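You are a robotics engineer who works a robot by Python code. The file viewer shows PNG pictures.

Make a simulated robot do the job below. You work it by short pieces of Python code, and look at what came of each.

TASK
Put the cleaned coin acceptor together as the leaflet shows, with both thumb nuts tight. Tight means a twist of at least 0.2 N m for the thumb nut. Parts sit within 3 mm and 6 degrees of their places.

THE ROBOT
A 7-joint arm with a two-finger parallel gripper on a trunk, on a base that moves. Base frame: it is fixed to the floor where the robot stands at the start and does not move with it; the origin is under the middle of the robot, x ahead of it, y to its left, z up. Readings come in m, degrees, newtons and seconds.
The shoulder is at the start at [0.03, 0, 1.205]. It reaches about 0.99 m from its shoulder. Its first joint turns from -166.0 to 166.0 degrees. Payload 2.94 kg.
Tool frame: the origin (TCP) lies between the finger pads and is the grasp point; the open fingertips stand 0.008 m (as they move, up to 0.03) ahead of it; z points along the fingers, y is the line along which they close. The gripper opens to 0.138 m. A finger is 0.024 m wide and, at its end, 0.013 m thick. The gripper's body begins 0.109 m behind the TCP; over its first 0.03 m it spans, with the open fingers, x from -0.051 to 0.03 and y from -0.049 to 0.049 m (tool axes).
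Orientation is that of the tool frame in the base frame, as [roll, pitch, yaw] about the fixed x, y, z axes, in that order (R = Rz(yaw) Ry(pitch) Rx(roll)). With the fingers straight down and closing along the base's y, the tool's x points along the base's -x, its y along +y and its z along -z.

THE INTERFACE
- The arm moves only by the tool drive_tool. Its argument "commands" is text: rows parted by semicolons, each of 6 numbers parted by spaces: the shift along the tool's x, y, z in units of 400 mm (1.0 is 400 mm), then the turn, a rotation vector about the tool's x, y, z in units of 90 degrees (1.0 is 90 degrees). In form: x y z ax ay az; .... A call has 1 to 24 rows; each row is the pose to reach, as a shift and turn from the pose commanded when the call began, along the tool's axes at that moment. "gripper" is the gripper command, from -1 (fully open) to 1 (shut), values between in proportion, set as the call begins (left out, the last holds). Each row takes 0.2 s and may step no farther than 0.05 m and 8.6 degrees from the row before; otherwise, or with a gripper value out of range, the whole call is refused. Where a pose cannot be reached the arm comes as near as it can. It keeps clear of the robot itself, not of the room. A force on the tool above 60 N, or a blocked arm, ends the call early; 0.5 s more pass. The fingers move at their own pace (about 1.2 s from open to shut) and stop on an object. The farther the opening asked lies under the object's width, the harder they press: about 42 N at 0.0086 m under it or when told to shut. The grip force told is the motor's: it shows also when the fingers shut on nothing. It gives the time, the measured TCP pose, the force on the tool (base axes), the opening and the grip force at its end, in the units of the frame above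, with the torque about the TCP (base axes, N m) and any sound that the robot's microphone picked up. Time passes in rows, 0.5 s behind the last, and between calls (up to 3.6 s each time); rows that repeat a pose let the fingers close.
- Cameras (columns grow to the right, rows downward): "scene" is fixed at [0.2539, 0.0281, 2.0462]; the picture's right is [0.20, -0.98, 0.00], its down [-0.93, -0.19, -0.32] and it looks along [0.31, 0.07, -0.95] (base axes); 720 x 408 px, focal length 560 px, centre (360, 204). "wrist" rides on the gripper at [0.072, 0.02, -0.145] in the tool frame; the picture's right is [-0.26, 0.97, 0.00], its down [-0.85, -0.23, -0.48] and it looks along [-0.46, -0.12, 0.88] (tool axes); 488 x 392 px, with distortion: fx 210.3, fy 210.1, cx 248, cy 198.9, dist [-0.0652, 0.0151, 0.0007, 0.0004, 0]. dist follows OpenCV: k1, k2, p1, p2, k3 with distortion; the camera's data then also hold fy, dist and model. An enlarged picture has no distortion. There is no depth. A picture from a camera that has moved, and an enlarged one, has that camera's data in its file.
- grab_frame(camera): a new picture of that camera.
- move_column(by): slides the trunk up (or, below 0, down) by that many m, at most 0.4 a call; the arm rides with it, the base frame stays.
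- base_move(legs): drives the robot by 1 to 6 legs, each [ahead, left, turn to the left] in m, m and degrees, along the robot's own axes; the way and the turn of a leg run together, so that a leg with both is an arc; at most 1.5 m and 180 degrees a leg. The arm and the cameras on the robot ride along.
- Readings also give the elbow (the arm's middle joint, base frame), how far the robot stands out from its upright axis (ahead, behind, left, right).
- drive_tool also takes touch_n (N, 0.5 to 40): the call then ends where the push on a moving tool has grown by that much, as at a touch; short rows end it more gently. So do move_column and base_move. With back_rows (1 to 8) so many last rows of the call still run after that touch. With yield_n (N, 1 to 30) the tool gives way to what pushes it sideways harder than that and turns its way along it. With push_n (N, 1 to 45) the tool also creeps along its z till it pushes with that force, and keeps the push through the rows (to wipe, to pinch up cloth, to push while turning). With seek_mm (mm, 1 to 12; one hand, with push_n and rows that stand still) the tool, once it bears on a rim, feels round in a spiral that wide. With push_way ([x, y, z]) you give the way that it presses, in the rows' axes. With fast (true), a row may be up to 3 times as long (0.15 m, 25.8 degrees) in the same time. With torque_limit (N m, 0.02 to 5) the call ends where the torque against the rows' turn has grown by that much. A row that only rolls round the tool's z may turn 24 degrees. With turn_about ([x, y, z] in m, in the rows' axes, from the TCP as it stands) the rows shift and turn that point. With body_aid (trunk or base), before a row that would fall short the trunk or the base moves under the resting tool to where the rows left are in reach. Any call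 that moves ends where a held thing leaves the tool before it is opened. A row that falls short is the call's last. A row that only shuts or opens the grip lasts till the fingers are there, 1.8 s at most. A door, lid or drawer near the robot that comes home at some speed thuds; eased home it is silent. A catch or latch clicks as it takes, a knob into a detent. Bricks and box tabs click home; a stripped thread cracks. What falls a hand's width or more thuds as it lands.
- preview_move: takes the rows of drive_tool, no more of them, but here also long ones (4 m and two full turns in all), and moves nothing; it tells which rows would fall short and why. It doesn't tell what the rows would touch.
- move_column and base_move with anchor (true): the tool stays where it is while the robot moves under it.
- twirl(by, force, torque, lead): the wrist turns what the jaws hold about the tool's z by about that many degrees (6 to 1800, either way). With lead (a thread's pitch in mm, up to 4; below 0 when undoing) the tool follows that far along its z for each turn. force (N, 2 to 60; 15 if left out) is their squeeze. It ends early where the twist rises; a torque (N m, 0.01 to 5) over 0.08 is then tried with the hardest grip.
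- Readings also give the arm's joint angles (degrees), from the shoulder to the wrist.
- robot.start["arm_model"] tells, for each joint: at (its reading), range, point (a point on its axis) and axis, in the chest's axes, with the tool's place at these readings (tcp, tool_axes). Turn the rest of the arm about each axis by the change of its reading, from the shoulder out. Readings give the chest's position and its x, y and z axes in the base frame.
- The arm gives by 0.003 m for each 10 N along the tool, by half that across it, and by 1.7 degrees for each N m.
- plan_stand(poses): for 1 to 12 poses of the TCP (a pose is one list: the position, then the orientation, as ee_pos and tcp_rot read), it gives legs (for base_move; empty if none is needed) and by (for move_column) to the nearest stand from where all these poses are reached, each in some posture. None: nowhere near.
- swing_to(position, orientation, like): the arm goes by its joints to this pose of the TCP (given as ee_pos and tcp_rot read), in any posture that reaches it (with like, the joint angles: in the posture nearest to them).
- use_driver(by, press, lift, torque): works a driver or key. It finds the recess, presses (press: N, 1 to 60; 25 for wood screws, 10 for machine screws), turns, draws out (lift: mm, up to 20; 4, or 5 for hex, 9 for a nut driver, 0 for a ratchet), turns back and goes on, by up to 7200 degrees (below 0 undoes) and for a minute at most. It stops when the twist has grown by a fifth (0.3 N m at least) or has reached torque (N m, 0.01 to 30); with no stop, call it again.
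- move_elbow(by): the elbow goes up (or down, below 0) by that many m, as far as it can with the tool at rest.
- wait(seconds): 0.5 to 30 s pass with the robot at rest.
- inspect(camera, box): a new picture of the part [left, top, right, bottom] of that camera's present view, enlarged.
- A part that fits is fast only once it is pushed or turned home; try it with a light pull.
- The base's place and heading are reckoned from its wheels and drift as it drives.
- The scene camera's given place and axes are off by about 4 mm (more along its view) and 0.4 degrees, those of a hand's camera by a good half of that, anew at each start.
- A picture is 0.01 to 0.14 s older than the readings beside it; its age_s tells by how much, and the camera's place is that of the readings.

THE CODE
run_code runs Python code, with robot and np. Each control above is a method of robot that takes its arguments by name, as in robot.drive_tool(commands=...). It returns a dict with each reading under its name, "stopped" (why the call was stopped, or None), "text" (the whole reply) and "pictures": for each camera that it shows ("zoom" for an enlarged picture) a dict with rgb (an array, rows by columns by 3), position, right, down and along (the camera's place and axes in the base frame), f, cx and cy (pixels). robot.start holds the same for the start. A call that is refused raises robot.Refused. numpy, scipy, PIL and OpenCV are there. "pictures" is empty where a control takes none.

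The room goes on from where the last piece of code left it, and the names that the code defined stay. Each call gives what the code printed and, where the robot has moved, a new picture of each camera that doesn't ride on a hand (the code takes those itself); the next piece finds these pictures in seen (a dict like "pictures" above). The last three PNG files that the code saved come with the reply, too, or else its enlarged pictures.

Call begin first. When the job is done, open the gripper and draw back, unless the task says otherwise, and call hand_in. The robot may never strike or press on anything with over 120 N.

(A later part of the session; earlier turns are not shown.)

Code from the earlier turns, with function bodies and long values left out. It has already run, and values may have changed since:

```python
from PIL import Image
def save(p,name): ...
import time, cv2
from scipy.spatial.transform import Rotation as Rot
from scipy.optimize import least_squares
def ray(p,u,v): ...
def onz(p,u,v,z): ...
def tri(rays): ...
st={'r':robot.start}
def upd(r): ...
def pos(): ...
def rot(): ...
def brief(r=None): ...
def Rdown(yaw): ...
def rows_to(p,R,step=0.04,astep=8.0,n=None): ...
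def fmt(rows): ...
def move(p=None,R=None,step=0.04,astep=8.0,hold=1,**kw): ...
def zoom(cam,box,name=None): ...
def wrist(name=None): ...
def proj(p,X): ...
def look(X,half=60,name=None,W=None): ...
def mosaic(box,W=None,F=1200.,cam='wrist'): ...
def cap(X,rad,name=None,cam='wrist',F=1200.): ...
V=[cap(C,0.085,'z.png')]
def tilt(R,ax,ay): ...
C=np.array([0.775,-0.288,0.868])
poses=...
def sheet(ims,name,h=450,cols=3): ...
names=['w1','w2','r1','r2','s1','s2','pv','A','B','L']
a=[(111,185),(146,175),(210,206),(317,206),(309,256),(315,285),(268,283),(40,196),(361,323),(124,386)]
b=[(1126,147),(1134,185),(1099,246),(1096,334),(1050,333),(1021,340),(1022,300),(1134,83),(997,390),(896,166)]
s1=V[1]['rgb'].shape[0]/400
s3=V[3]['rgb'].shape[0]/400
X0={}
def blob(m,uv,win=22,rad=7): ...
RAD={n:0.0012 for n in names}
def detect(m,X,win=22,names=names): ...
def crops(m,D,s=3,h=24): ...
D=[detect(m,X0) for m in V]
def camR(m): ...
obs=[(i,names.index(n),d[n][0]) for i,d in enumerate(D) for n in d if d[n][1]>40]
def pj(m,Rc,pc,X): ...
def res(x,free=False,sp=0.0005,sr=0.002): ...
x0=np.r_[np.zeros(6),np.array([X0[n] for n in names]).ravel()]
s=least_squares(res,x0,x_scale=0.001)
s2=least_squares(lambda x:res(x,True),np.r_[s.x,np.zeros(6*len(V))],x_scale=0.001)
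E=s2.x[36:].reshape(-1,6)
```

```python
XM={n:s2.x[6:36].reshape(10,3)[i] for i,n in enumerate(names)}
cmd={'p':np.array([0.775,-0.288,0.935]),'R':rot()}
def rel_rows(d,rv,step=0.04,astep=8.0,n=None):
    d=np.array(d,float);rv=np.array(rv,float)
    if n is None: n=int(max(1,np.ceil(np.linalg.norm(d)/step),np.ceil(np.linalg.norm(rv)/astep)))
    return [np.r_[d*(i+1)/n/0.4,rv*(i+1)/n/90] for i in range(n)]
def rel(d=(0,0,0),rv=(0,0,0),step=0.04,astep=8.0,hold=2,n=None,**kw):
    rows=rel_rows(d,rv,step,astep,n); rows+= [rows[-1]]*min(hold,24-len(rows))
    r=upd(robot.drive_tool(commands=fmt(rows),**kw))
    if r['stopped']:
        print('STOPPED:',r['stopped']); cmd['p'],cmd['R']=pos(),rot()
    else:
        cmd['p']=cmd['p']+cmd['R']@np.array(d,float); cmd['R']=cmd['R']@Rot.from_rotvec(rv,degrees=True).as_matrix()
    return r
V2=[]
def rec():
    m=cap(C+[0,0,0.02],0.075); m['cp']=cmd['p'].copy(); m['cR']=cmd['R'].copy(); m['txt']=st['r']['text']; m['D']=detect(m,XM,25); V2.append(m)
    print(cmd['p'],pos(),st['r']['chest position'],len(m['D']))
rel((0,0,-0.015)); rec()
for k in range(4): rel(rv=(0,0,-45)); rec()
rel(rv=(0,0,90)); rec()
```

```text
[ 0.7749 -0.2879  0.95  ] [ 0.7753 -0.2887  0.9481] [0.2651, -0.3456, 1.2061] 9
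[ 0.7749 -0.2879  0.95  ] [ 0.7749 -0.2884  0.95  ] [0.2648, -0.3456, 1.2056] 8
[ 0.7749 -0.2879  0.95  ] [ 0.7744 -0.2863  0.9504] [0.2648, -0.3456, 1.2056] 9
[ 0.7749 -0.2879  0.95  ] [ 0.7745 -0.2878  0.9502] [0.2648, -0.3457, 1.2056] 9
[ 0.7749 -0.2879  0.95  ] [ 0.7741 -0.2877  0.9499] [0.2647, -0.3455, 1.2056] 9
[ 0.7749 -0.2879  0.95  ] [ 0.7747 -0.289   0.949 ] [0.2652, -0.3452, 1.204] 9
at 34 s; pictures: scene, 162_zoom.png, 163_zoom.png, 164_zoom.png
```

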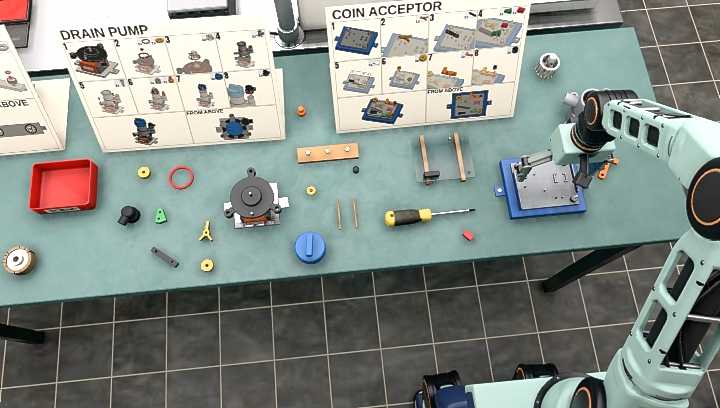

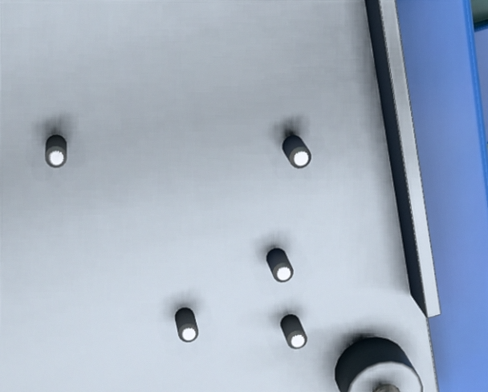

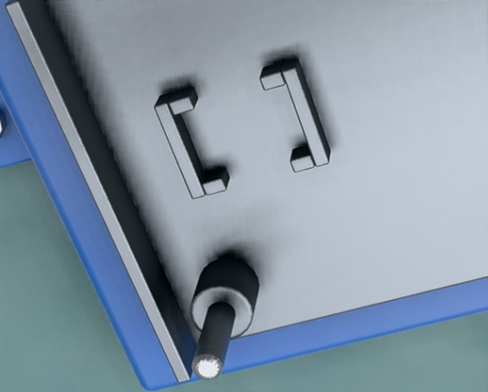

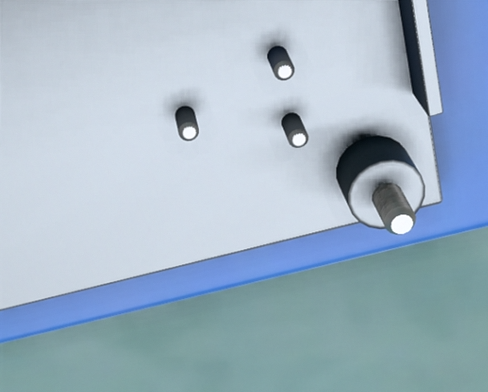

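```python
rel((0.05,0,0)); rec()
rel((-0.10,0,0)); rec()
rel((0.05,0,-0.06)); rec()
rel((0,0,0.06)); rec()
rel((0,0,-0.02)); rel(rv=(0,25,0)); rec()
rel(rv=(0,-45,0)); rec()
rel(rv=(0,20,0)); rec()
print(st['r']['text'])
```

```text
[ 0.7271 -0.3026  0.9498] [ 0.7278 -0.3037  0.9491] [0.2654, -0.3452, 1.204] 9
[ 0.8227 -0.2732  0.9502] [ 0.8211 -0.2756  0.9501] [0.2649, -0.3453, 1.2041] 10
[ 0.7746 -0.2876  1.01  ] [ 0.7752 -0.2895  1.0094] [0.2655, -0.3452, 1.204] 10
[ 0.7749 -0.2879  0.95  ] [ 0.7754 -0.2876  0.9503] [0.2648, -0.3462, 1.2055] 10
[ 0.7748 -0.2878  0.97  ] [ 0.7751 -0.2868  0.9705] [0.2651, -0.3462, 1.2054] 10
[ 0.7748 -0.2878  0.97  ] [ 0.7759 -0.2882  0.97  ] [0.2652, -0.3461, 1.2054] 9
[ 0.7748 -0.2878  0.97  ] [ 0.7755 -0.2883  0.9704] [0.2646, -0.3463, 1.2054] 10
time: 42.3
ee_pos: [0.7755, -0.2883, 0.9704]
tcp_rot: [-180.0, -0.1, -163.0]
wrist_force: [-0.1, 0.3, -0.2]
mean force: [0.25, 0.16, 0.41]
torque: [0.01, -0.01, -0.03]
gripper_width: 0.138
grip_force: 0.1
joint angles: [20.5, 34.7, 11.4, 104.9, -9.8, 41.7, -3.4]
elbow: [0.5222, -0.3415, 1.4834]
joints allow a turn about the tool's z of: [230.0, -210.0]
trunk travel left (down, up): [-0.425, 0.029]
robot x, y, heading: [0.266, -0.3464, 17.4]
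stands out: [0.556, 0.283, 0.283, 0.283]
chest position: [0.2646, -0.3463, 1.2054]
chest axes: [[0.9546, 0.298, 0.0004], [-0.298, 0.9546, 0.0], [-0.0004, -0.0001, 1.0]]
at 42 s; pictures: scene, 219_zoom.png, 220_zoom.png, 221_zoom.png
```

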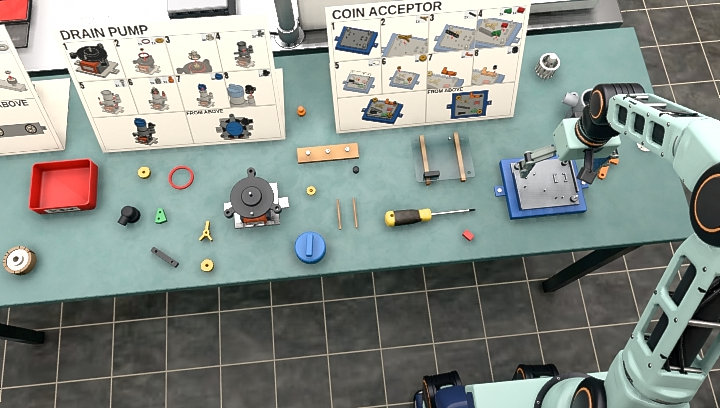

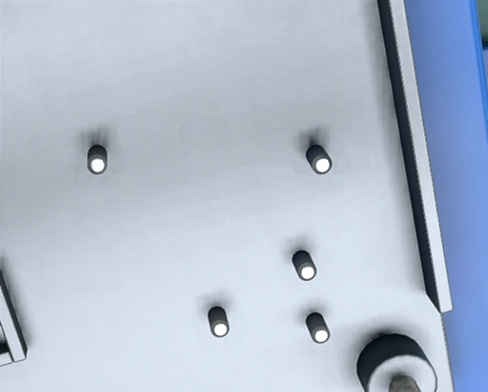

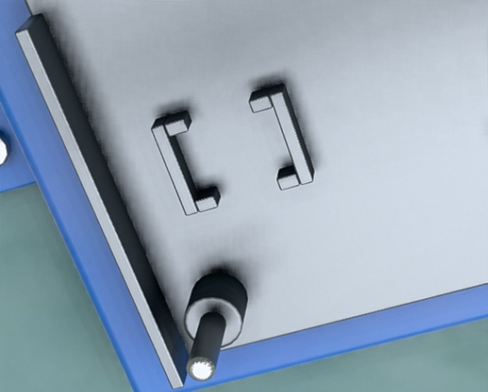

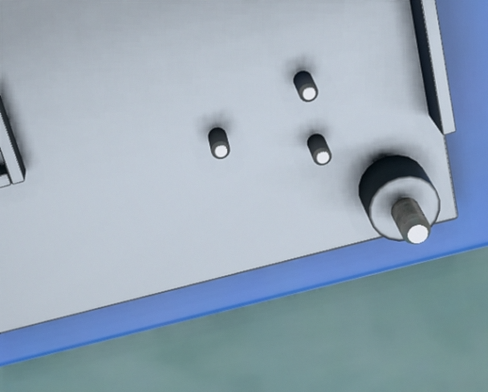

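```python
for m,d in zip(V,D): m['D']=d
ALL=V+V2
Rn=Rot.from_matrix([m['tR'].T@camR(m) for m in ALL]).mean().as_matrix(); pn=np.mean([m['tR'].T@(m['position']-m['tp']) for m in ALL],0)
print('nominal',pn,Rot.from_matrix(Rn).as_rotvec(degrees=True))
obs=[(i,names.index(n),m['D'][n][0],0.2 if m['D'][n][3]<0.45 and n!='L' else 0.6) for i,m in enumerate(ALL) for n in m['D'] if m['D'][n][1]>40]
oi=np.array([o[0] for o in obs]);oj=np.array([o[1] for o in obs]);ouv=np.array([o[2] for o in obs]);osg=np.array([o[3] for o in obs])
cxy=np.array([[m['cx'],m['cy']] for m in ALL])
Rread=np.array([camR(m)@Rn.T for m in ALL]); pread=np.array([m['position']-R@pn for m,R in zip(ALL,Rread)])
def unpack(x):
    he=x[:6];X=x[6:36].reshape(10,3);g=x[36:42];E=x[42:].reshape(-1,6)
    Rt=Rot.from_rotvec(E[:,3:]).as_matrix()@Rread; pt=pread+E[:,:3]
    return pn+he[:3],Rot.from_rotvec(he[3:]).as_matrix()@Rn,X,g,E,Rt,pt
def cmderr(g,Rt,pt):
    G=Rot.from_rotvec(g[3:]).as_matrix(); o=V2[0]['cp']; out=[]
    for k,m in enumerate(V2):
        i=len(V)+k; out.append(np.r_[pt[i]-(o+g[:3]+G@(m['cp']-o)),Rot.from_matrix(Rt[i]@(G@m['cR']).T).as_rotvec()])
    return np.array(out)
def res(x,sc=0.0002):
    ph,Rh,X,g,E,Rt,pt=unpack(x)
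    Rc=Rt@Rh; pc=pt+Rt@ph
    xc=np.einsum('ni,nij->nj',X[oj]-pc[oi],Rc[oi]); uv=cxy[oi]+1200*xc[:,:2]/xc[:,2:]
    return np.r_[((uv-ouv)/osg[:,None]).ravel(),x[:3]/0.003,x[3:6]/0.005,(E/np.array([0.0006]*3+[0.0015]*3)).ravel(),(cmderr(g,Rt,pt)/np.array([sc]*3+[0.001]*3)).ravel()]
x0=np.r_[np.zeros(6),np.array([XM[n] for n in names]).ravel(),np.zeros(6+6*len(ALL))]
s3=least_squares(res,x0,x_scale=0.001,loss='soft_l1',f_scale=2)
ph,Rh,X,g,E,Rt,pt=unpack(s3.x)
cov=np.linalg.inv(s3.jac.T@s3.jac)
print('he',s3.x[:3]*1000,np.degrees(s3.x[3:6]),'sd',np.sqrt(np.diag(cov))[:3]*1000,np.degrees(np.sqrt(np.diag(cov))[3:6]))
print('rms',np.sqrt(np.mean(s3.fun[:2*len(obs)]**2)))
print(X); print('g',g[:3]*1000,np.degrees(g[3:]))
ce=cmderr(g,Rt,pt); print(np.c_[ce[:,:3]*1000,np.degrees(ce[:,3:])])
print('cam-reading err sd',E[:,:3].std(0)*1000,np.degrees(E[:,3:].std(0)),'tcp reading err',(np.array([m['tp'] for m in ALL])-pt).std(0)*1000)
Image.fromarray(np.zeros((8,8,3),np.uint8)).save('n.png')
```

```text
nominal [ 0.0718  0.0196 -0.1455] [-19.8896 -25.9886 102.7433]
he [-1.1145  0.5076 -1.1119] [-0.2103 -0.0295 -0.1361] sd [0.2661 0.2435 0.6358] [0.038  0.0386 0.1481]
rms 0.5661063788070969
[[ 0.7517 -0.3285  0.8849]
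 [ 0.7471 -0.3142  0.885 ]
 [ 0.7596 -0.2883  0.8851]
 [ 0.7582 -0.2443  0.885 ]
 [ 0.7801 -0.2447  0.8851]
 [ 0.7938 -0.2403  0.885 ]
 [ 0.7931 -0.2615  0.885 ]
 [ 0.753  -0.3523  0.9003]
 [ 0.8036 -0.2225  0.9003]
 [ 0.8344 -0.3238  0.9074]]
g [-0.0878 -0.044  -0.1529] [0.2053 0.3174 0.0429]
[[-0.1549 -0.2712 -1.2547 -0.1546 -0.1036  0.1161]
 [ 0.1803 -0.4437 -0.3135 -0.0571  0.0185  0.1678]
 [ 0.2421  0.7197 -0.3376 -0.0241 -0.1121 -0.0178]
 [ 0.3575  0.2283  0.1795 -0.0392 -0.0147  0.2434]
 [ 0.1024  0.0451 -0.0286 -0.0472 -0.1074  0.1026]
 [ 0.0581  0.1782 -0.0818  0.0359  0.0216 -0.0133]
 [ 0.2839 -0.4841 -0.0119  0.0333 -0.0435 -0.0973]
 [-2.376  -1.3233 -0.395   0.0066  0.1271 -0.0129]
 [-0.176  -1.1223  0.0257  0.0043 -0.0115 -0.0667]
 [ 0.6479  1.1204  1.0129  0.0748  0.0268  0.0057]
 [-0.3088  0.5791  0.7104  0.0396  0.0929 -0.0181]
 [-0.3062  0.1596  0.0566  0.0012  0.0177 -0.1096]
 [-0.2003 -0.02    0.5399  0.0634  0.1019 -0.1863]]
cam-reading err sd [0.4279 0.7164 0.6325] [0.0564 0.077  0.059 ] tcp reading err [0.7549 0.6479 0.4274]
at 42 s; pictures: n.png
```

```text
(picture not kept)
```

```python
s3=least_squares(lambda x:res(x,0.0006),s3.x,x_scale=0.001,loss='soft_l1',f_scale=2)
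ph,Rh,X,g,E,Rt,pt=unpack(s3.x)
cov=np.linalg.inv(s3.jac.T@s3.jac)
print('he',s3.x[:3]*1000,np.degrees(s3.x[3:6]),'sd',np.sqrt(np.diag(cov))[:3]*1000,np.degrees(np.sqrt(np.diag(cov))[3:6]))
XM={n:X[i].copy() for i,n in enumerate(names)}
print(X)
def withcam(m,Rc,pc):
    o=dict(m); o.update(position=pc,right=Rc[:,0],down=Rc[:,1],along=Rc[:,2]); return o
CAL=[withcam(m,Rt[i]@Rh,pt[i]+Rt[i]@ph) for i,m in enumerate(ALL)]
def ortho(m,c,half,res=0.0002,yaw=17.,z=None):
    # top view on plane z; picture up = heading yaw, right = to the right
    c=np.array(c,float); n=int(2*half/res); a=np.radians(yaw)
    up=np.array([np.cos(a),np.sin(a),0]); rt=np.array([np.sin(a),-np.cos(a),0])
    if z is not None: c=np.r_[c[:2],z]
    jj,ii=np.meshgrid(np.arange(n),np.arange(n))
    Xw=c+((jj-n/2)*res)[...,None]*rt-((ii-n/2)*res)[...,None]*up
    uv=proj(m,Xw.reshape(-1,3)).reshape(n,n,2).astype(np.float32)
    im=cv2.remap(np.asarray(m['rgb']),uv[...,0],uv[...,1],cv2.INTER_CUBIC)
    return im,(lambda u,v:c+(u-n/2)*res*rt-(v-n/2)*res*up)
for n in names: print(n,[round(float(np.linalg.norm((XM[n]-XM[k])[:2])*1000),2) for k in names])
cc=[0.803,-0.318,0.879]
sheet([ortho(CAL[i],cc,0.025,0.0001,17,z)[0] for z in (0.879,0.882) for i in (0,3,4)],'sheet.png',500,3)
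im,_=ortho(CAL[5],C,0.085,0.0002,17,0.878); Image.fromarray(im).save('z.png')
```

```text
he [-1.0822  0.5912 -1.052 ] [-0.2048 -0.0416 -0.1589] sd [0.4072 0.2976 1.0404] [0.0385 0.0395 0.1624]
[[ 0.7516 -0.3283  0.8857]
 [ 0.747  -0.3141  0.8857]
 [ 0.7595 -0.2882  0.8858]
 [ 0.758  -0.2444  0.8858]
 [ 0.7799 -0.2448  0.8858]
 [ 0.7936 -0.2404  0.8858]
 [ 0.7928 -0.2616  0.8858]
 [ 0.7529 -0.352   0.9009]
 [ 0.8032 -0.2227  0.901 ]
 [ 0.834  -0.3236  0.9081]]
w1 [0.0, 14.95, 40.85, 84.15, 88.12, 97.38, 78.42, 23.8, 117.53, 82.52]
w2 [14.95, 0.0, 28.72, 70.55, 76.65, 87.14, 69.68, 38.44, 107.28, 87.51]
r1 [40.85, 28.72, 0.0, 43.85, 47.94, 58.7, 42.67, 64.18, 78.76, 82.48]
r2 [84.15, 70.55, 43.85, 0.0, 21.86, 35.74, 38.83, 107.79, 50.13, 109.77]
s1 [88.12, 76.65, 47.94, 21.86, 0.0, 14.36, 21.18, 110.57, 32.16, 95.59]
s2 [97.38, 87.14, 58.7, 35.74, 14.36, 0.0, 21.19, 118.82, 20.17, 92.53]
pv [78.42, 69.68, 42.67, 38.83, 21.18, 21.19, 0.0, 98.9, 40.24, 74.45]
A [23.8, 38.44, 64.18, 107.79, 110.57, 118.82, 98.9, 0.0, 138.8, 85.94]
B [117.53, 107.28, 78.76, 50.13, 32.16, 20.17, 40.24, 138.8, 0.0, 105.51]
L [82.52, 87.51, 82.48, 109.77, 95.59, 92.53, 74.45, 85.94, 105.51, 0.0]
at 42 s; pictures: sheet.png, z.png
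```

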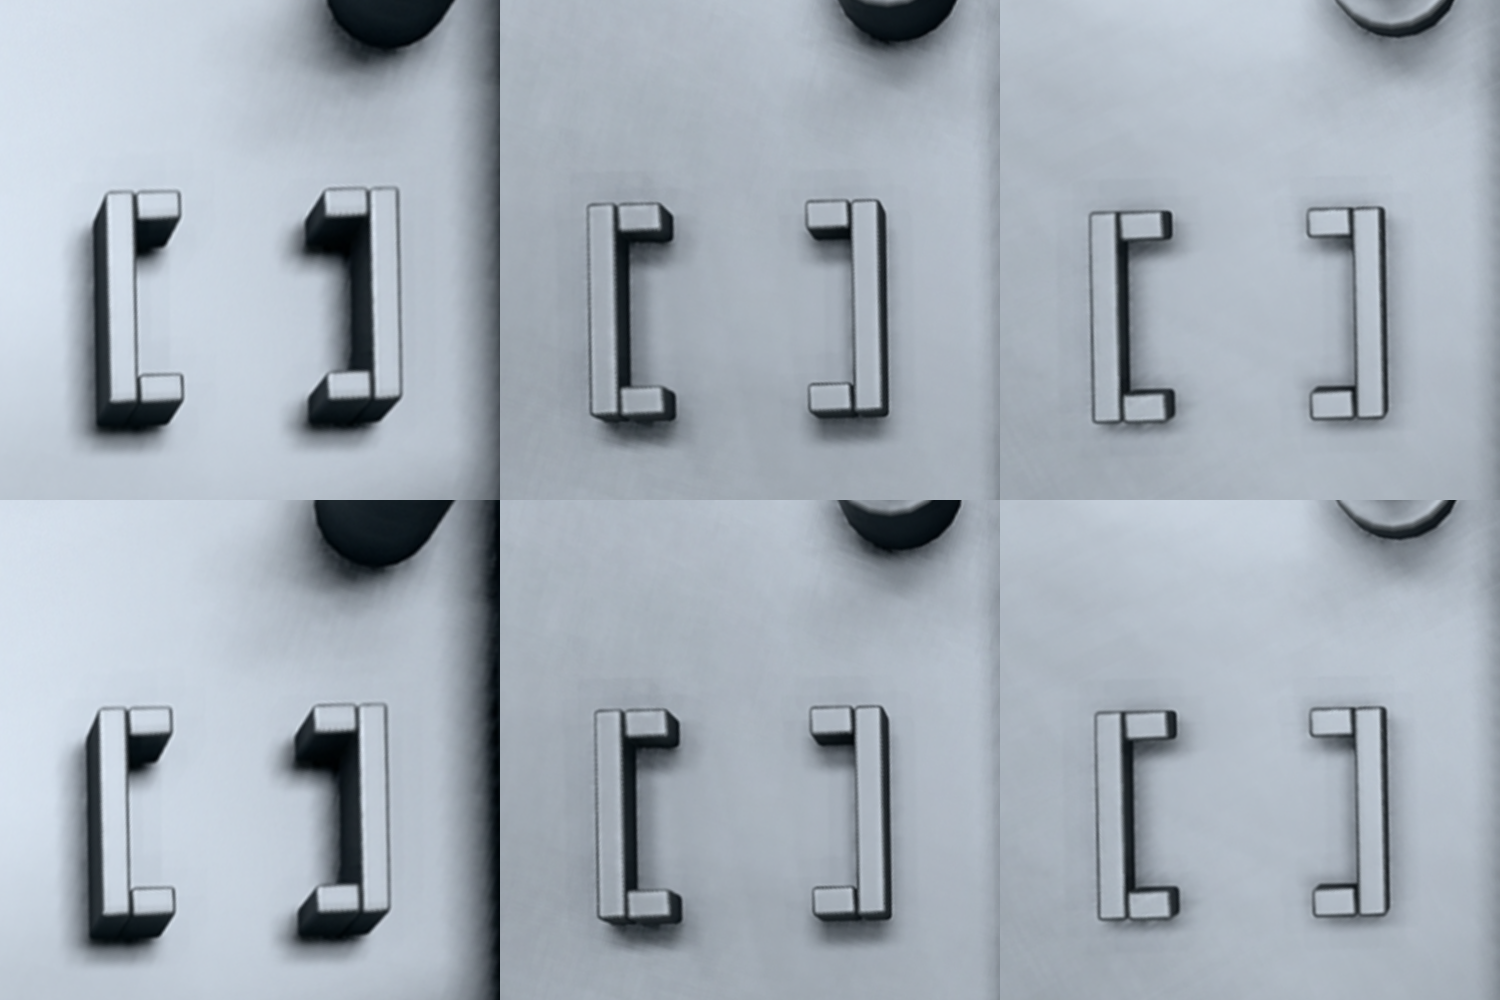

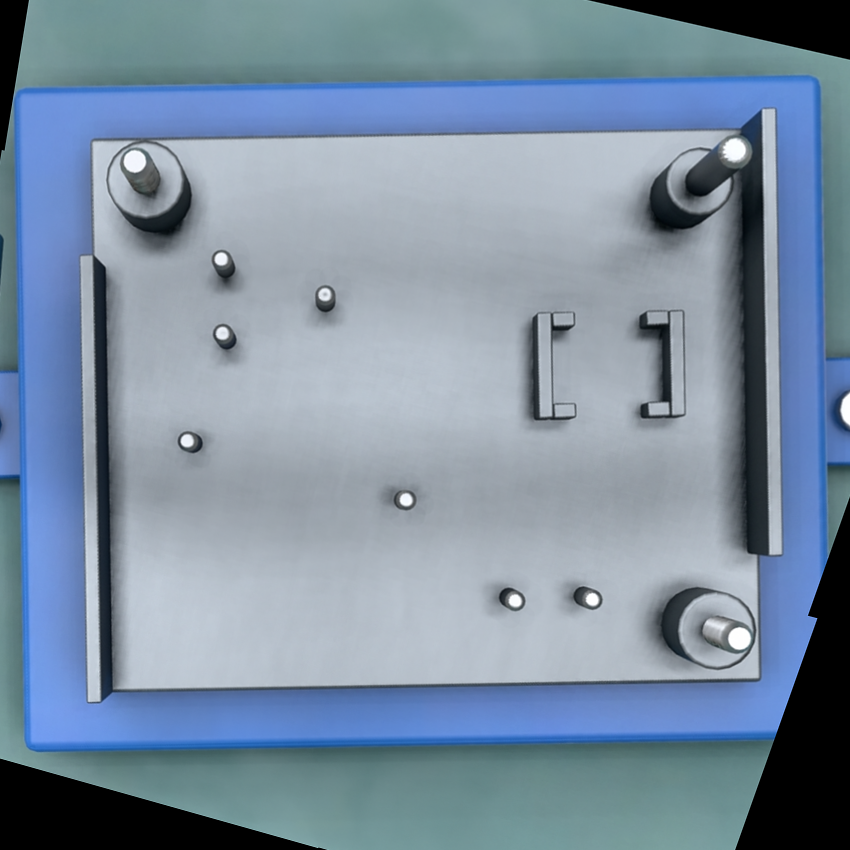

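```python
def sweep(views,ref,P0,zs,half=0.003,res=0.0001):
    # P0: a point on the ray of view ref; finds z where patches agree
    o=views[ref]['position']; d=np.array(P0)-o; best=[]
    for z in zs:
        c=o+d*(z-o[2])/d[2]; ims=[]
        for m in views:
            g=ortho(m,c,half,res)[0].astype(np.float32).mean(2)
            g=cv2.GaussianBlur(g,(0,0),1.0); g=np.hypot(cv2.Sobel(g,-1,1,0),cv2.Sobel(g,-1,0,1))**0.7
            g=g-g.mean(); ims.append(g/(np.linalg.norm(g)+1e-6))
        best.append(np.mean([(ims[ref]*i).sum() for k,i in enumerate(ims) if k!=ref]))
    k=int(np.argmax(best)); z=zs[k]
    return o+d*(z-o[2])/d[2],best[k]
im,f=ortho(CAL[5],C,0.085,0.0002,17,0.878)
vs=CAL[:8]; zs=np.arange(0.860,0.896,0.0002)
for n,uv,h in [('plate corner A',(760,680),.002),('plate corner B',(92,141),.002),('plate edge',(400,686),.002),('pocket TL',(552,314),.002),('pocket BR',(670,416),.002),('collar A',(712,629),.009),('collar B',(147,182),.009),('collar L',(698,183),.008),('wall R',(772,553),.002),('wall L',(87,258),.002),('blue',(28,746),.003)]:
    print(n,sweep(vs,5,f(*uv),zs,h,0.0001 if h<0.005 else 0.0002))
im,fp=ortho(CAL[5],cc,0.02,0.00005,18,0.8829); Image.fromarray(im).save('z.png')
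```

```text
plate corner A (array([ 0.7457, -0.3676,  0.8764]), np.float32(0.76898015))
plate corner B (array([ 0.8102, -0.2073,  0.8766]), np.float32(0.72947705))
plate edge (array([ 0.7235, -0.2986,  0.8772]), np.float32(0.9025475))
pocket TL (array([ 0.8026, -0.3051,  0.883 ]), np.float32(0.93743885))
pocket BR (array([ 0.7903, -0.333 ,  0.883 ]), np.float32(0.7076345))
collar A (array([ 0.7529, -0.3512,  0.8884]), np.float32(0.44351414))
collar B (array([ 0.8029, -0.2231,  0.8888]), np.float32(0.36218688))
collar L (array([ 0.8334, -0.3237,  0.8888]), np.float32(0.40474173))
wall R (array([ 0.7701, -0.3579,  0.8886]), np.float32(0.73687524))
wall L (array([ 0.7857, -0.2164,  0.8888]), np.float32(0.740182))
blue (array([ 0.6877, -0.229 ,  0.8684]), np.float32(0.20344009))
at 42 s; pictures: z.png
```

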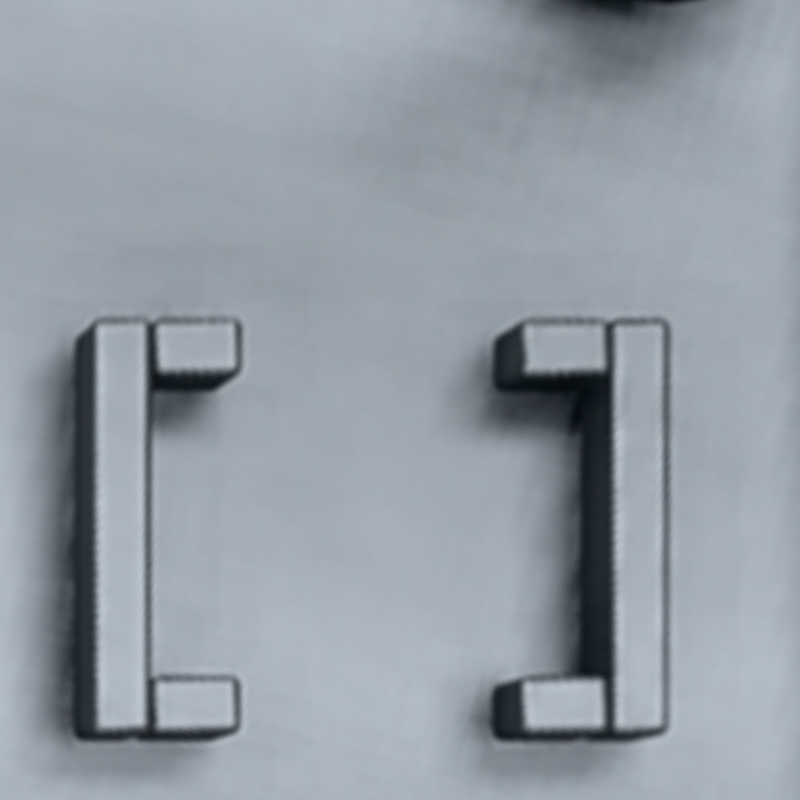

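```python
ZP=0.8768; FY=18.0
POCK=fp(380,526); print(POCK)
def gcmd(w): return float(np.clip(1-2*w/0.138,-1,1))
def grip(w=None,g=None,n=2):
    r=upd(robot.drive_tool(commands='; '.join(['0 0 0 0 0 0']*n),gripper=gcmd(w) if g is None else g)); return r
def toolcam(m):
    # the picture with its camera given in the tool frame
    return withcam(m,Rh,ph)
ims=[]
for w in (0.04,0.02,0.0):
    grip(w,n=5); brief()
    W=wrist('w.png'); m=mosaic([170,120,330,260],W); ims.append(m)
sheet([m['rgb'] for m in ims],'sheet.png',560,3)
FT=ims
```

```text
[ 0.7967 -0.319   0.8829]
t 44.3 pos [0.7757, -0.2882, 0.9701] rot [-180.0, -0.1, -163.0] F [0.1, -0.1, -0.6] T [0.0, 0.01, -0.02] w 0.0404 gf 0.1 stop None
   >> mean force: [-0.07, 0.01, 0.16]
   >> joints allow a turn about the tool's z of: [230.0, -210.0]
t 45.9 pos [0.7757, -0.2882, 0.9701] rot [-180.0, -0.1, -163.0] F [0.4, 0.1, 0.8] T [-0.04, -0.02, -0.03] w 0.0202 gf 0.1 stop None
   >> mean force: [-0.13, 0.23, 0.16]
   >> joints allow a turn about the tool's z of: [230.0, -210.0]
t 47.3 pos [0.7757, -0.2882, 0.9701] rot [-180.0, -0.1, -163.0] F [-0.2, -0.6, -0.2] T [-0.02, 0.02, -0.03] w 0.0 gf 33.3 stop None
   >> mean force: [-0.24, -0.04, -0.09]
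   >> joints allow a turn about the tool's z of: [230.0, -210.0]
at 47 s; pictures: scene, w.png, sheet.png
```

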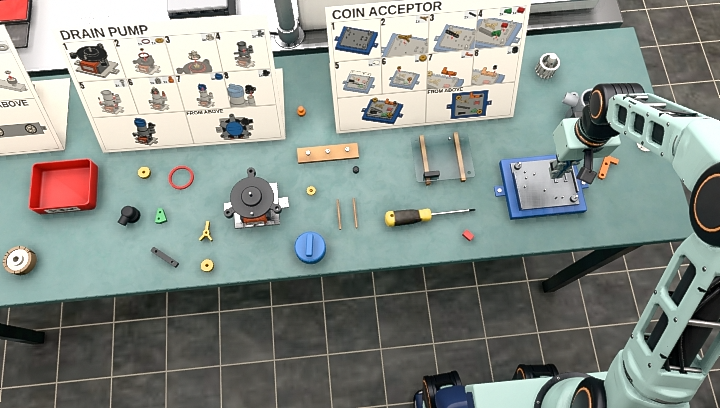

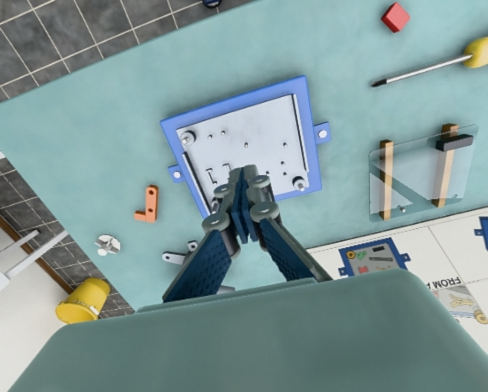

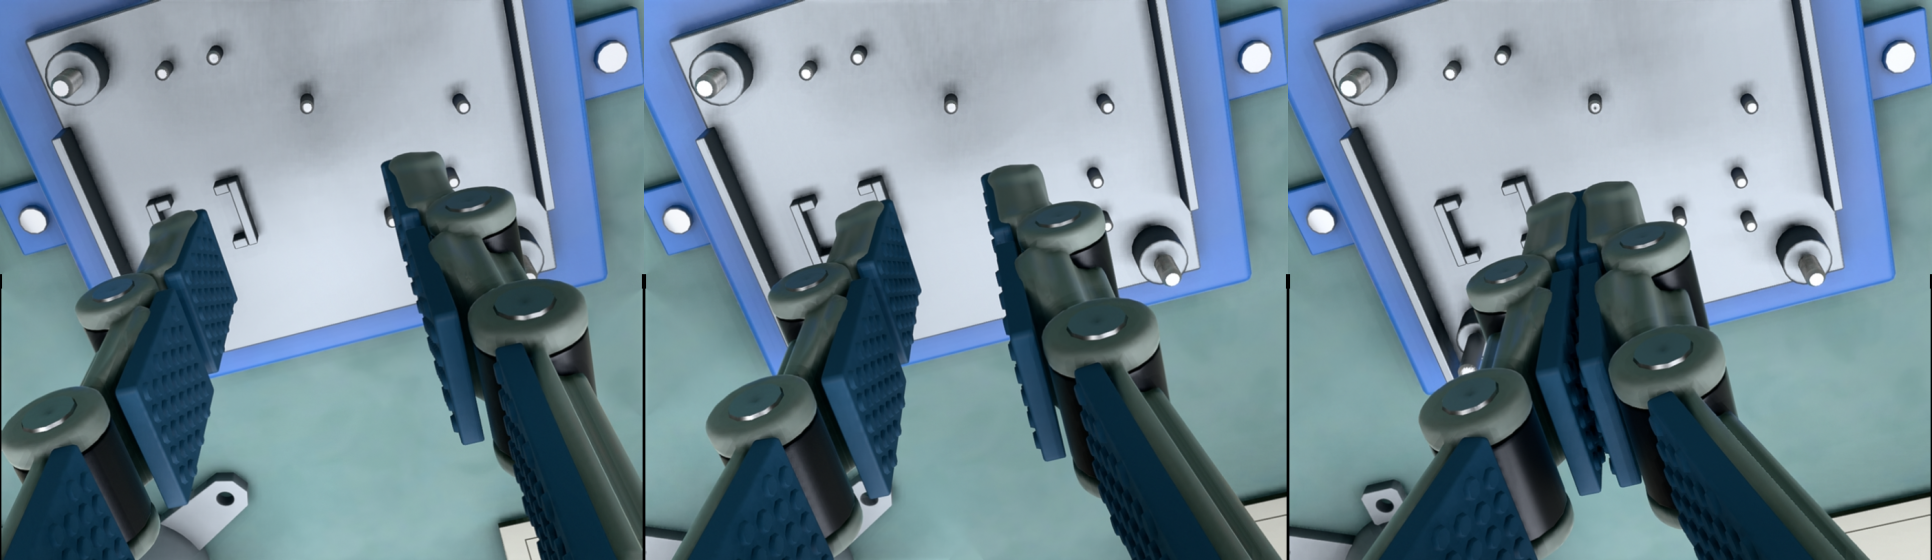

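```python
def onplane(p,u,v,axis,val):
    o,d=ray(p,u,v); return o+d*(val-o[axis])/d[axis]
for k,(w,pts) in enumerate([(0.0404,[(205,210),(237,298),(180,272),(222,368)]),(0.0202,[(890-644,201),(920-644,288),(872-644,268),(913-644,360)])]):
    m=toolcam(FT[k]); s_=m['rgb'].shape[0]/560
    for u,v in pts: print(w,onplane(m,u*s_,v*s_,1,-w/2))
def readcam(m):
    Rt=camR(m)@Rn.T; pt=m['position']-Rt@pn
    return Rt,pt
def fix(m):
    # picture with the camera pose corrected by the calibration (odometry frame)
    Rt,pt=readcam(m); o=withcam(m,Rt@Rh,pt+Rt@ph); o['Rt'],o['pt']=Rt,pt; return o
def pnp(m,D,X=None,prior=None,sp=0.01,sr=0.002,verbose=True):
    # returns the picture with its camera in the model frame; prior=(Rt,pt) in the model frame
    X=X or XM; R0,p0=prior; ks=[n for n in D if D[n][1]>40 and D[n][3]<0.8]
    P3=np.array([X[n] for n in ks]); uv=np.array([D[n][0] for n in ks]); sg=np.array([0.2 if D[n][3]<0.45 and n!='L' else 0.5 for n in ks])
    def cam(x):
        Rt=Rot.from_rotvec(x[3:]).as_matrix()@R0; pt=p0+x[:3]; return Rt,pt
    def f(x):
        Rt,pt=cam(x); return np.r_[((pj(m,Rt@Rh,pt+Rt@ph,P3)-uv)/sg[:,None]).ravel(),x[:2]/sp,x[2]/0.001,x[3:5]/sr,x[5]/0.02]
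    s=least_squares(f,np.zeros(6),x_scale=0.001,loss='soft_l1',f_scale=2)
    Rt,pt=cam(s.x); o=withcam(m,Rt@Rh,pt+Rt@ph); o['Rt'],o['pt']=Rt,pt
    e=np.linalg.norm(pj(m,Rt@Rh,pt+Rt@ph,P3)-uv,axis=1); o['err']=dict(zip(ks,e.round(1)))
    if verbose: print('pnp',len(ks),'max err %.1f'%e.max(),'tcp',(pt*1000).round(2),'tilt',(Rot.from_matrix(Rt).as_euler('xyz',degrees=True)).round(2))
    return o
m=FT[1]; mf=fix(m); Dm=detect(mf,XM,20); o=pnp(m,Dm,prior=(mf['Rt'],mf['pt'])); print(o['err'])
m=FT[0]; mf=fix(m); Dm=detect(mf,XM,20); o=pnp(m,Dm,prior=(mf['Rt'],mf['pt'])); print(o['err'])
Image.fromarray(crops(m,Dm)).save('n.png')
```

```text
0.0404 [ 0.0122 -0.0202  0.0278]
0.0404 [-0.0112 -0.0202  0.0288]
0.0404 [ 0.014  -0.0202 -0.0082]
0.0404 [-0.0099 -0.0202 -0.0046]
0.0202 [ 0.013  -0.0101  0.0244]
0.0202 [-0.0101 -0.0101  0.0266]
0.0202 [ 0.0148 -0.0101 -0.0139]
0.0202 [-0.0095 -0.0101 -0.0065]
pnp 8 max err 1.5 tcp [ 775.06 -287.63  969.97] tilt [-179.99   -0.23 -163.06]
{'w1': np.float64(0.1), 'w2': np.float64(0.1), 'r1': np.float64(0.1), 'r2': np.float64(0.1), 's1': np.float64(0.2), 's2': np.float64(1.5), 'A': np.float64(0.0), 'B': np.float64(0.1)}
pnp 8 max err 4.9 tcp [ 775.18 -287.79  969.96] tilt [ 179.9    -0.27 -163.05]
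{'w1': np.float64(0.1), 'w2': np.float64(0.1), 'r1': np.float64(0.1), 'r2': np.float64(0.3), 's1': np.float64(0.1), 'pv': np.float64(2.1), 'A': np.float64(0.1), 'B': np.float64(4.9)}
at 47 s; pictures: n.png
```

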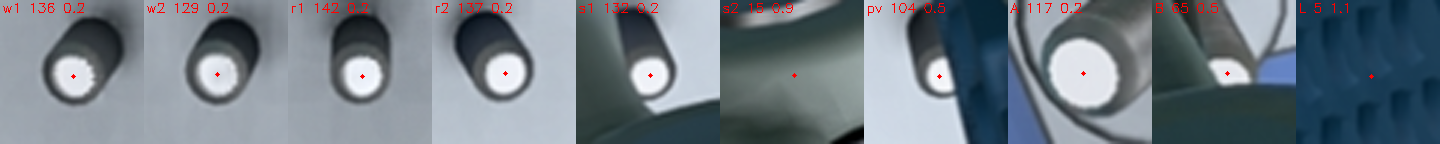

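```python
T={'R':np.eye(3),'t':np.zeros(3)}   # odometry -> model
CM=np.array([0.777,-0.288,0.89])
def capm(Xs,margin=8):
    # mosaic that covers the model points Xs
    W=wrist(); Wf=fix(W); Wm=withcam(W,T['R']@camR(Wf),T['R']@Wf['position']+T['t'])
    uv=proj(Wm,np.array(Xs)).reshape(-1,2)
    return mosaic([*(uv.min(0)-margin),*(uv.max(0)+margin)],W)
def loc(use=None,extra=(),win=20,name=None,verbose=True,X=None):
    X=X or XM; use=use or list(X)
    m=capm([X[n] for n in use]+list(extra)); mf=fix(m)
    R0,p0=T['R']@mf['Rt'],T['R']@mf['pt']+T['t']
    o=withcam(m,R0@Rh,p0+R0@ph)
    Dm=detect(o,X,win,use); o=pnp(m,Dm,X,prior=(R0,p0),verbose=False)
    Dm=detect(o,X,4,use); o=pnp(m,Dm,X,prior=(R0,p0),verbose=False)
    bad=[n for n in o['err'] if o['err'][n]>1.0]
    o=pnp(m,{n:Dm[n] for n in Dm if n not in bad},X,prior=(R0,p0),verbose=verbose); o['D']=Dm
    if len(o['err'])>=3:
        dy=Rot.from_matrix(o['Rt']@mf['Rt'].T).as_rotvec()[2]; T['R']=Rot.from_rotvec([0,0,dy]).as_matrix(); T['t']=o['pt']-T['R']@mf['pt']
    if name: save(o,name)
    st['o']=o
    return o
def go(o,p,R=None,**kw):
    # move from the located pose o to the model pose p,R
    R=o['Rt'] if R is None else R
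    return rel(o['Rt'].T@(np.array(p)-o['pt']),Rot.from_matrix(o['Rt'].T@R).as_rotvec(degrees=True),**kw)
o=loc()
free=f(280,600) if False else ortho(CAL[5],C,0.085,0.0002,17,ZP)[1](290,590)
go(o,[free[0],free[1],ZP+0.03+0.02],Rdown(FY)); o=loc(); print(free)
for d in [(0.0005,0,0),(0.0005,0,0),(-0.0005,0,0),(0,0.0005,0),(0,-0.001,0),(0,0,0.001)]:
    p0=o['pt']; rel(d); o=loc(verbose=False); print(np.array(d)*1000,(o['Rt'].T@(o['pt']-p0)*1000).round(2),len(o['err']))
save(o,'z.png')
```

```text
pnp 9 max err 0.8 tcp [ 775.04 -287.69  970.04] tilt [ 179.97   -0.21 -163.05]
pnp 3 max err 0.2 tcp [ 736.88 -271.81  924.94] tilt [ 179.98    0.16 -161.7 ]
[ 0.7355 -0.2718  0.8768]
[0.5 0.  0. ] [0.68 0.08 0.06] 3
[0.5 0.  0. ] [ 0.91  0.03 -1.11] 3
[-0.5  0.   0. ] [0.15 0.04 0.09] 3
[0.  0.5 0. ] [0.03 0.   0.  ] 3
[ 0. -1.  0.] [-0.85 -1.61  1.5 ] 3
[0. 0. 1.] [ 0.79  1.15 -0.46] 3
at 53 s; pictures: scene, z.png
```

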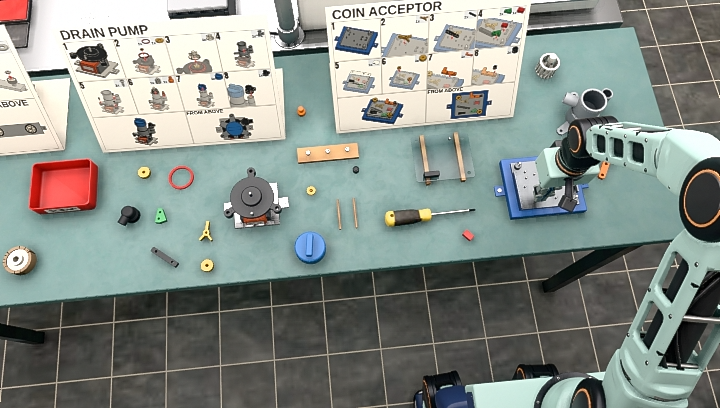

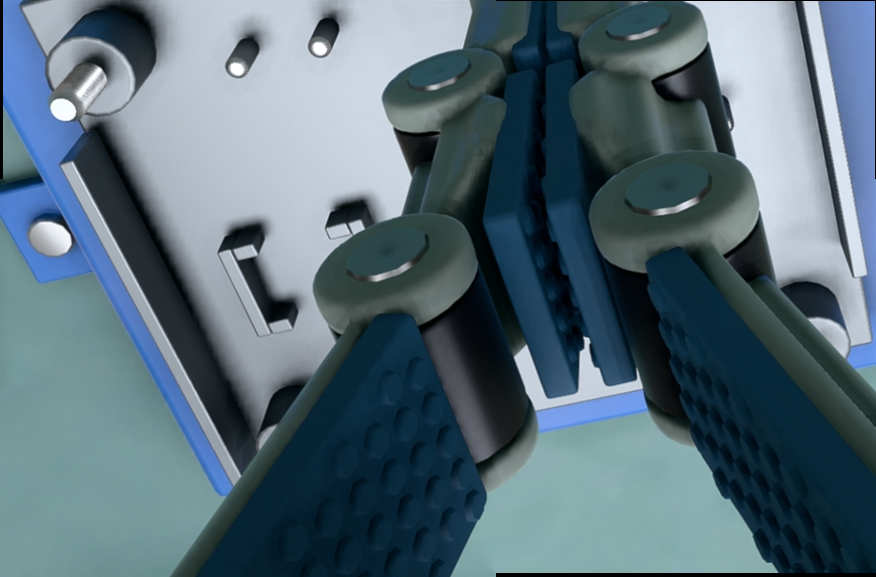

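```python
from scipy.ndimage import map_coordinates,gaussian_filter
a=np.radians(FY); EX=np.array([np.sin(a),-np.cos(a),0]); EY=np.array([np.cos(a),np.sin(a),0]); EZ=np.array([0,0,1.])
O=(np.array([0.7457,-0.3676,ZP])+np.array([0.8102,-0.2073,ZP]))/2
def F2M(x,y,z=0): return O+(x*EX+y*EY+z*EZ)/1000
def M2F(p): d=(np.array(p)-O)*1000; return np.array([d@EX,d@EY,d@EZ])
for n in names: print(n,M2F(XM[n]).round(2))
print('pocket',M2F(POCK),'corner',M2F([0.7457,-0.3676,ZP]))
def gridded(m,c,half,res,yaw=FY,z=None,step=10,org=None):
    im,f=ortho(m,c,half,res,yaw,z); im=im.copy(); n=im.shape[0]
    k=int(half*1000/step)
    for i in range(-k,k+1):
        q=int(round(n/2+i*step/1000/res))
        cv2.line(im,(q,0),(q,8),(255,0,0),1); cv2.line(im,(0,q),(8,q),(255,0,0),1)
        cv2.putText(im,str(i*step),(q-8,20),0,0.35,(255,0,0),1); cv2.putText(im,str(-i*step),(10,q+4),0,0.35,(255,0,0),1)
    return im
Image.fromarray(gridded(CAL[16],O,0.11,0.0002,FY,0.8888)).save('z.png')
Image.fromarray(gridded(CAL[16],O,0.11,0.0002,FY,0.8688)).save('z2.png')
```

```text
w1 [ 30.69 -37.67   8.85]
w2 [ 15.74 -37.65   8.93]
r1 [ -4.99 -17.78   9.  ]
r2 [-47.12  -5.63   8.99]
s1 [-39.95  15.02   9.01]
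s2 [-39.93  29.38   8.98]
pv [-20.01  22.17   8.98]
A [ 53.69 -43.79  24.15]
B [-53.78  44.05  24.22]
L [51.71 42.13 31.26]
pocket [35.7957  8.0835  6.1   ] corner [ 66.2614 -55.4393   0.    ]
at 53 s; pictures: z.png, z2.png
```

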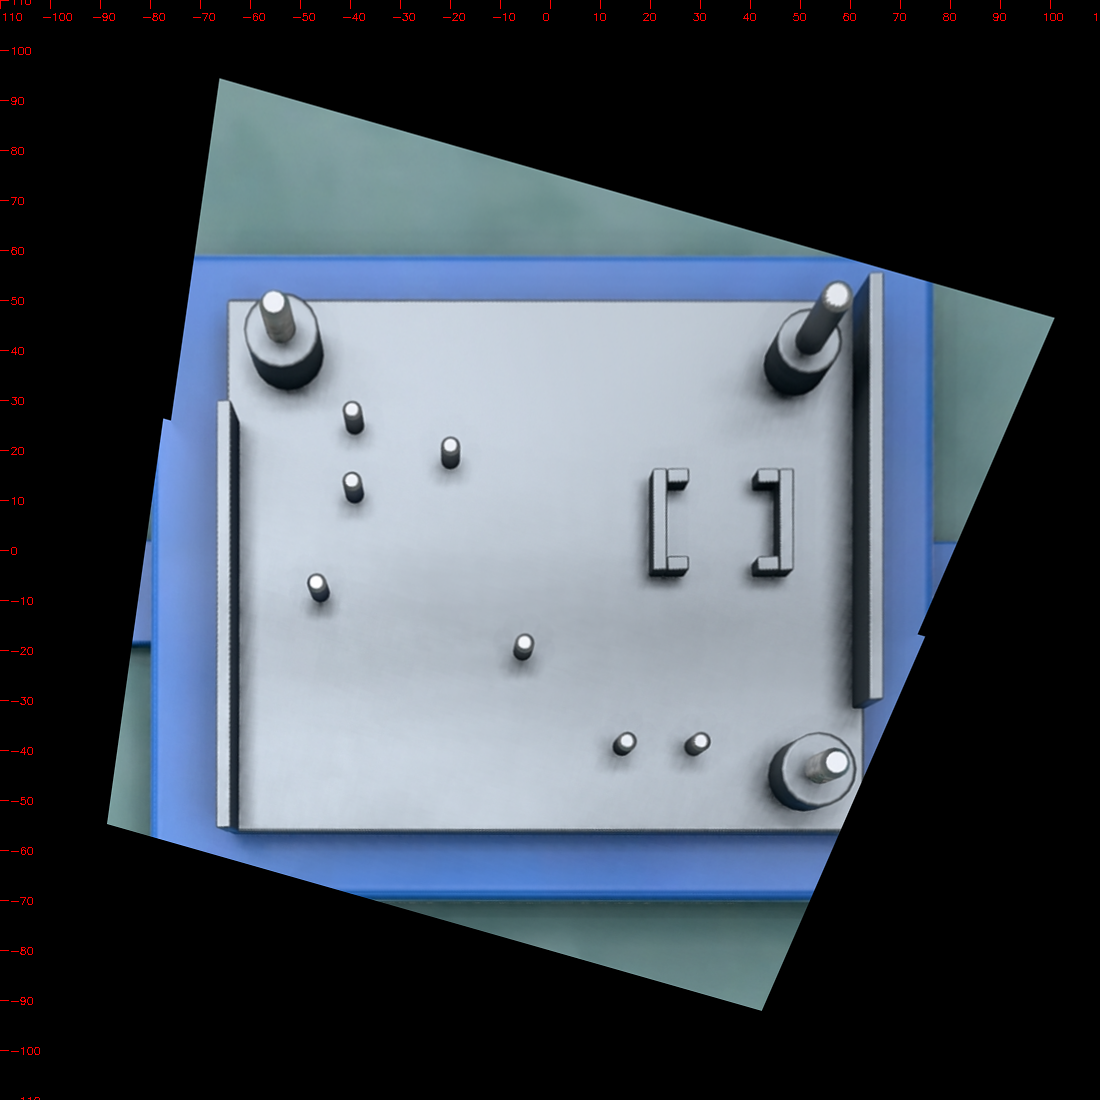

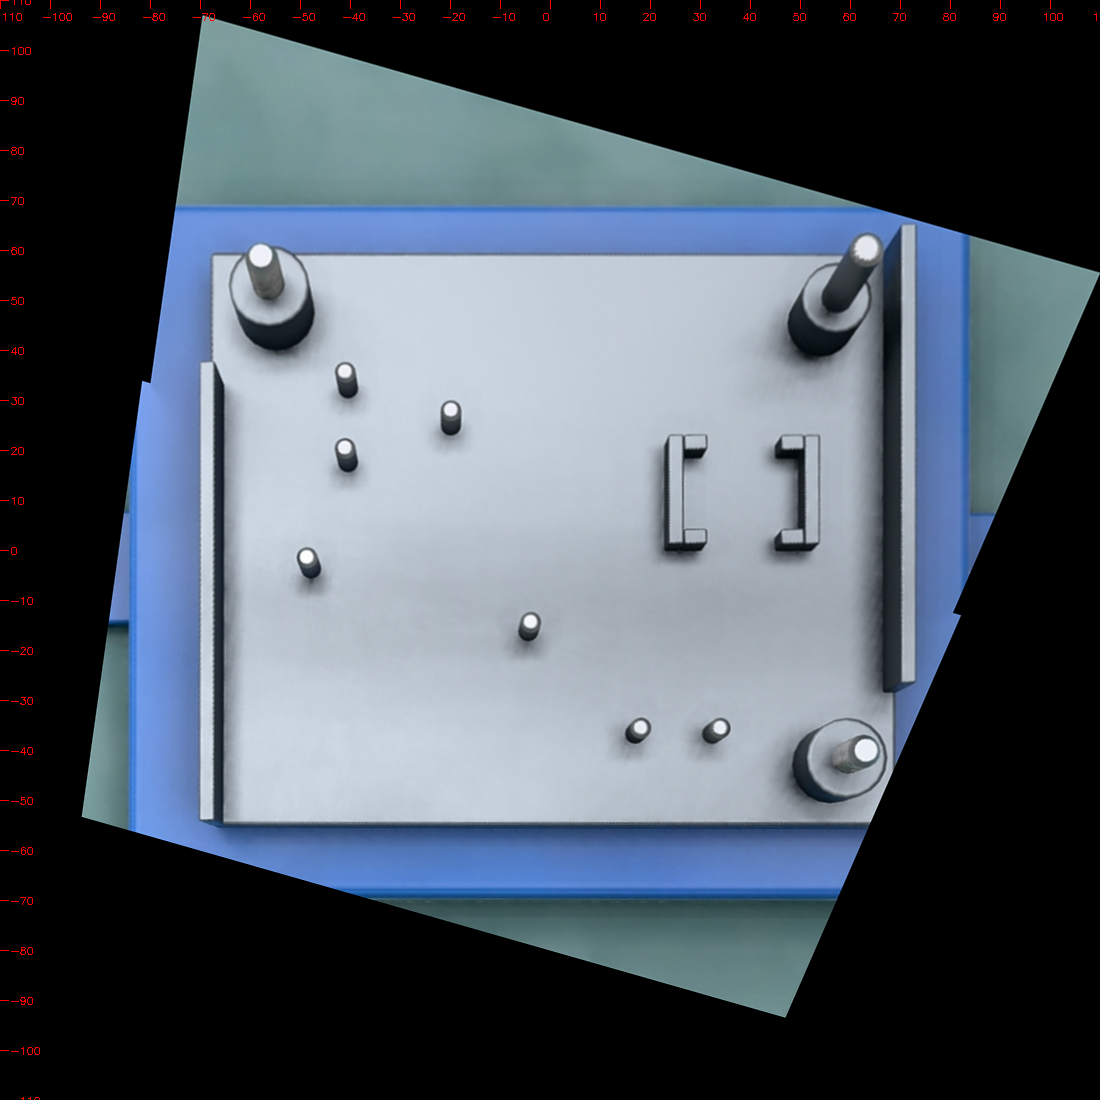

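```python
# line: axis of the constant coordinate (0:x,1:y), value, outward sign, from, to, z
LN=[[1,-55.2,-1,-60,64,0],[1,55.2,1,-64,60,0],[0,-66.4,-1,-54,28.5,12],[0,-63.9,1,-54,28.5,12],[0,66.4,1,-28.5,54,12],[0,63.9,-1,-28.5,54,12],
    [0,66.3,1,-54,-34,0],[0,-66.3,-1,34,54,0],[0,21.5,-1,-1.5,17.5,6.1],[0,24.2,1,1.5,14.5,6.1],[0,50.1,1,-1.5,17.5,6.1],[0,47.4,-1,1.5,14.5,6.1],
    [1,-55.2,-1,-65.6,-64.6,12],[1,29.8,1,-65.6,-64.6,12],[1,-29.8,-1,64.6,65.6,12],[1,55.2,1,64.6,65.6,12],
    [1,18.4,1,25.2,27.8,6.1],[1,18.4,1,43.8,46.4,6.1],[1,-2.3,-1,25.2,27.8,6.1],[1,-2.3,-1,43.8,46.4,6.1]]
def linepts(L,step=3.0):
    ax,val,sg,a,b,z=L; t=np.linspace(a,b,max(2,int((b-a)/step)+1)); P=np.zeros((len(t),3)); P[:,ax]=val; P[:,1-ax]=t; P[:,2]=z
    B=np.array([EX,EY,EZ]); return O+P@B/1000,B[ax]*sg,B[1-ax]
def edges(o,lines,win=4,thr=6):
    g=gaussian_filter(o['rgb'][...,0].astype(np.float32),0.8); H,Wd=g.shape; out=[]
    for li,L in enumerate(lines):
        P,nv,tv=linepts(L); uv=proj(o,P); t=proj(o,P+tv*1e-4)-uv; t/=np.linalg.norm(t,axis=1)[:,None]
        n=np.c_[t[:,1],-t[:,0]]; n*=np.sign(((proj(o,P+nv*1e-4)-uv)*n).sum(1))[:,None]
        ss=np.arange(-win-1,win+1.01,0.25)
        for k in range(len(P)):
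            if not(win+4<uv[k,0]<Wd-win-4 and win+4<uv[k,1]<H-win-4): continue
            q=uv[k]+ss[:,None,None]*n[k]+np.arange(-2,3)[None,:,None]*t[k]
            pr=map_coordinates(g,[q[...,1],q[...,0]],order=1).mean(1); d=-np.gradient(pr,0.25); d=gaussian_filter(d,2)
            i=int(d.argmax())
            if d[i]<thr or i<4 or i>len(ss)-5 or pr[max(i-10,0)]<85 or pr.min()<3: continue
            den=d[i-1]-2*d[i]+d[i+1]; s_=ss[i]+(0.25*0.5*(d[i-1]-d[i+1])/den if den<0 else 0)
            out.append((li,P[k],uv[k]+s_*n[k],n[k]))
    return out
for it in range(2):
    EO=[edges(o_,LN,5 if it==0 else 3) for o_ in CAL]
    for li,L in enumerate(LN):
        nv=np.array([EX,EY])[L[0]]
        dat=[(o_,np.array([e[1] for e in E_ if e[0]==li]),np.array([e[2] for e in E_ if e[0]==li]),np.array([e[3] for e in E_ if e[0]==li])) for o_,E_ in zip(CAL,EO) if any(e[0]==li for e in E_)]
        fun=lambda x:np.r_[np.concatenate([((proj(o_,P+(x[0]*nv+x[1]*EZ)/1000).reshape(-1,2)-uv)*n).sum(1) for o_,P,uv,n in dat]),x[1]/0.1]
        s_=least_squares(fun,[0,0],loss='soft_l1',f_scale=0.3); L[1]+=s_.x[0]; L[5]+=s_.x[1]
        if it: print(li,np.round(L,2),len(s_.fun),'mad %.2f'%np.median(np.abs(s_.fun)))
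```

```text
0 [  1.   -54.89  -1.   -60.    64.     0.25] 830 mad 0.19
1 [  1.    55.29   1.   -64.    60.     0.12] 801 mad 0.25
2 [  0.   -66.55  -1.   -54.    28.5   12.  ] 573 mad 0.15
3 [  0.   -64.16   1.   -54.    28.5   11.82] 577 mad 0.13
4 [  0.    66.36   1.   -28.5   54.    12.01] 557 mad 0.22
5 [  0.    64.    -1.   -28.5   54.    11.67] 561 mad 0.20
6 [  0.    65.95   1.   -54.   -34.     0.02] 89 mad 0.21
7 [  0.   -66.36  -1.    34.    54.    -0.43] 117 mad 0.26
8 [ 0.   21.68 -1.   -1.5  17.5   5.79] 148 mad 0.20
9 [ 0.   24.03  1.    1.5  14.5   5.98] 106 mad 0.29
10 [ 0.   49.89  1.   -1.5  17.5   5.99] 148 mad 0.24
11 [ 0.   47.51 -1.    1.5  14.5   5.99] 106 mad 0.24
12 [  1.  -55.2  -1.  -65.6 -64.6  12. ] 35 mad 0.18
13 [  1.    29.78   1.   -65.6  -64.6   12.13] 43 mad 0.13
14 [  1.   -29.51  -1.    64.6   65.6   11.78] 42 mad 0.28
15 [ 1.   55.54  1.   64.6  65.6  11.97] 23 mad 0.31
16 [ 1.   18.14  1.   25.2  27.8   6.06] 43 mad 0.21
17 [ 1.   18.1   1.   43.8  46.4   6.04] 43 mad 0.19
18 [ 1.   -2.04 -1.   25.2  27.8   5.95] 43 mad 0.25
19 [ 1.   -2.07 -1.   43.8  46.4   5.91] 43 mad 0.26
at 53 s; pictures: none, as the robot has not moved
```

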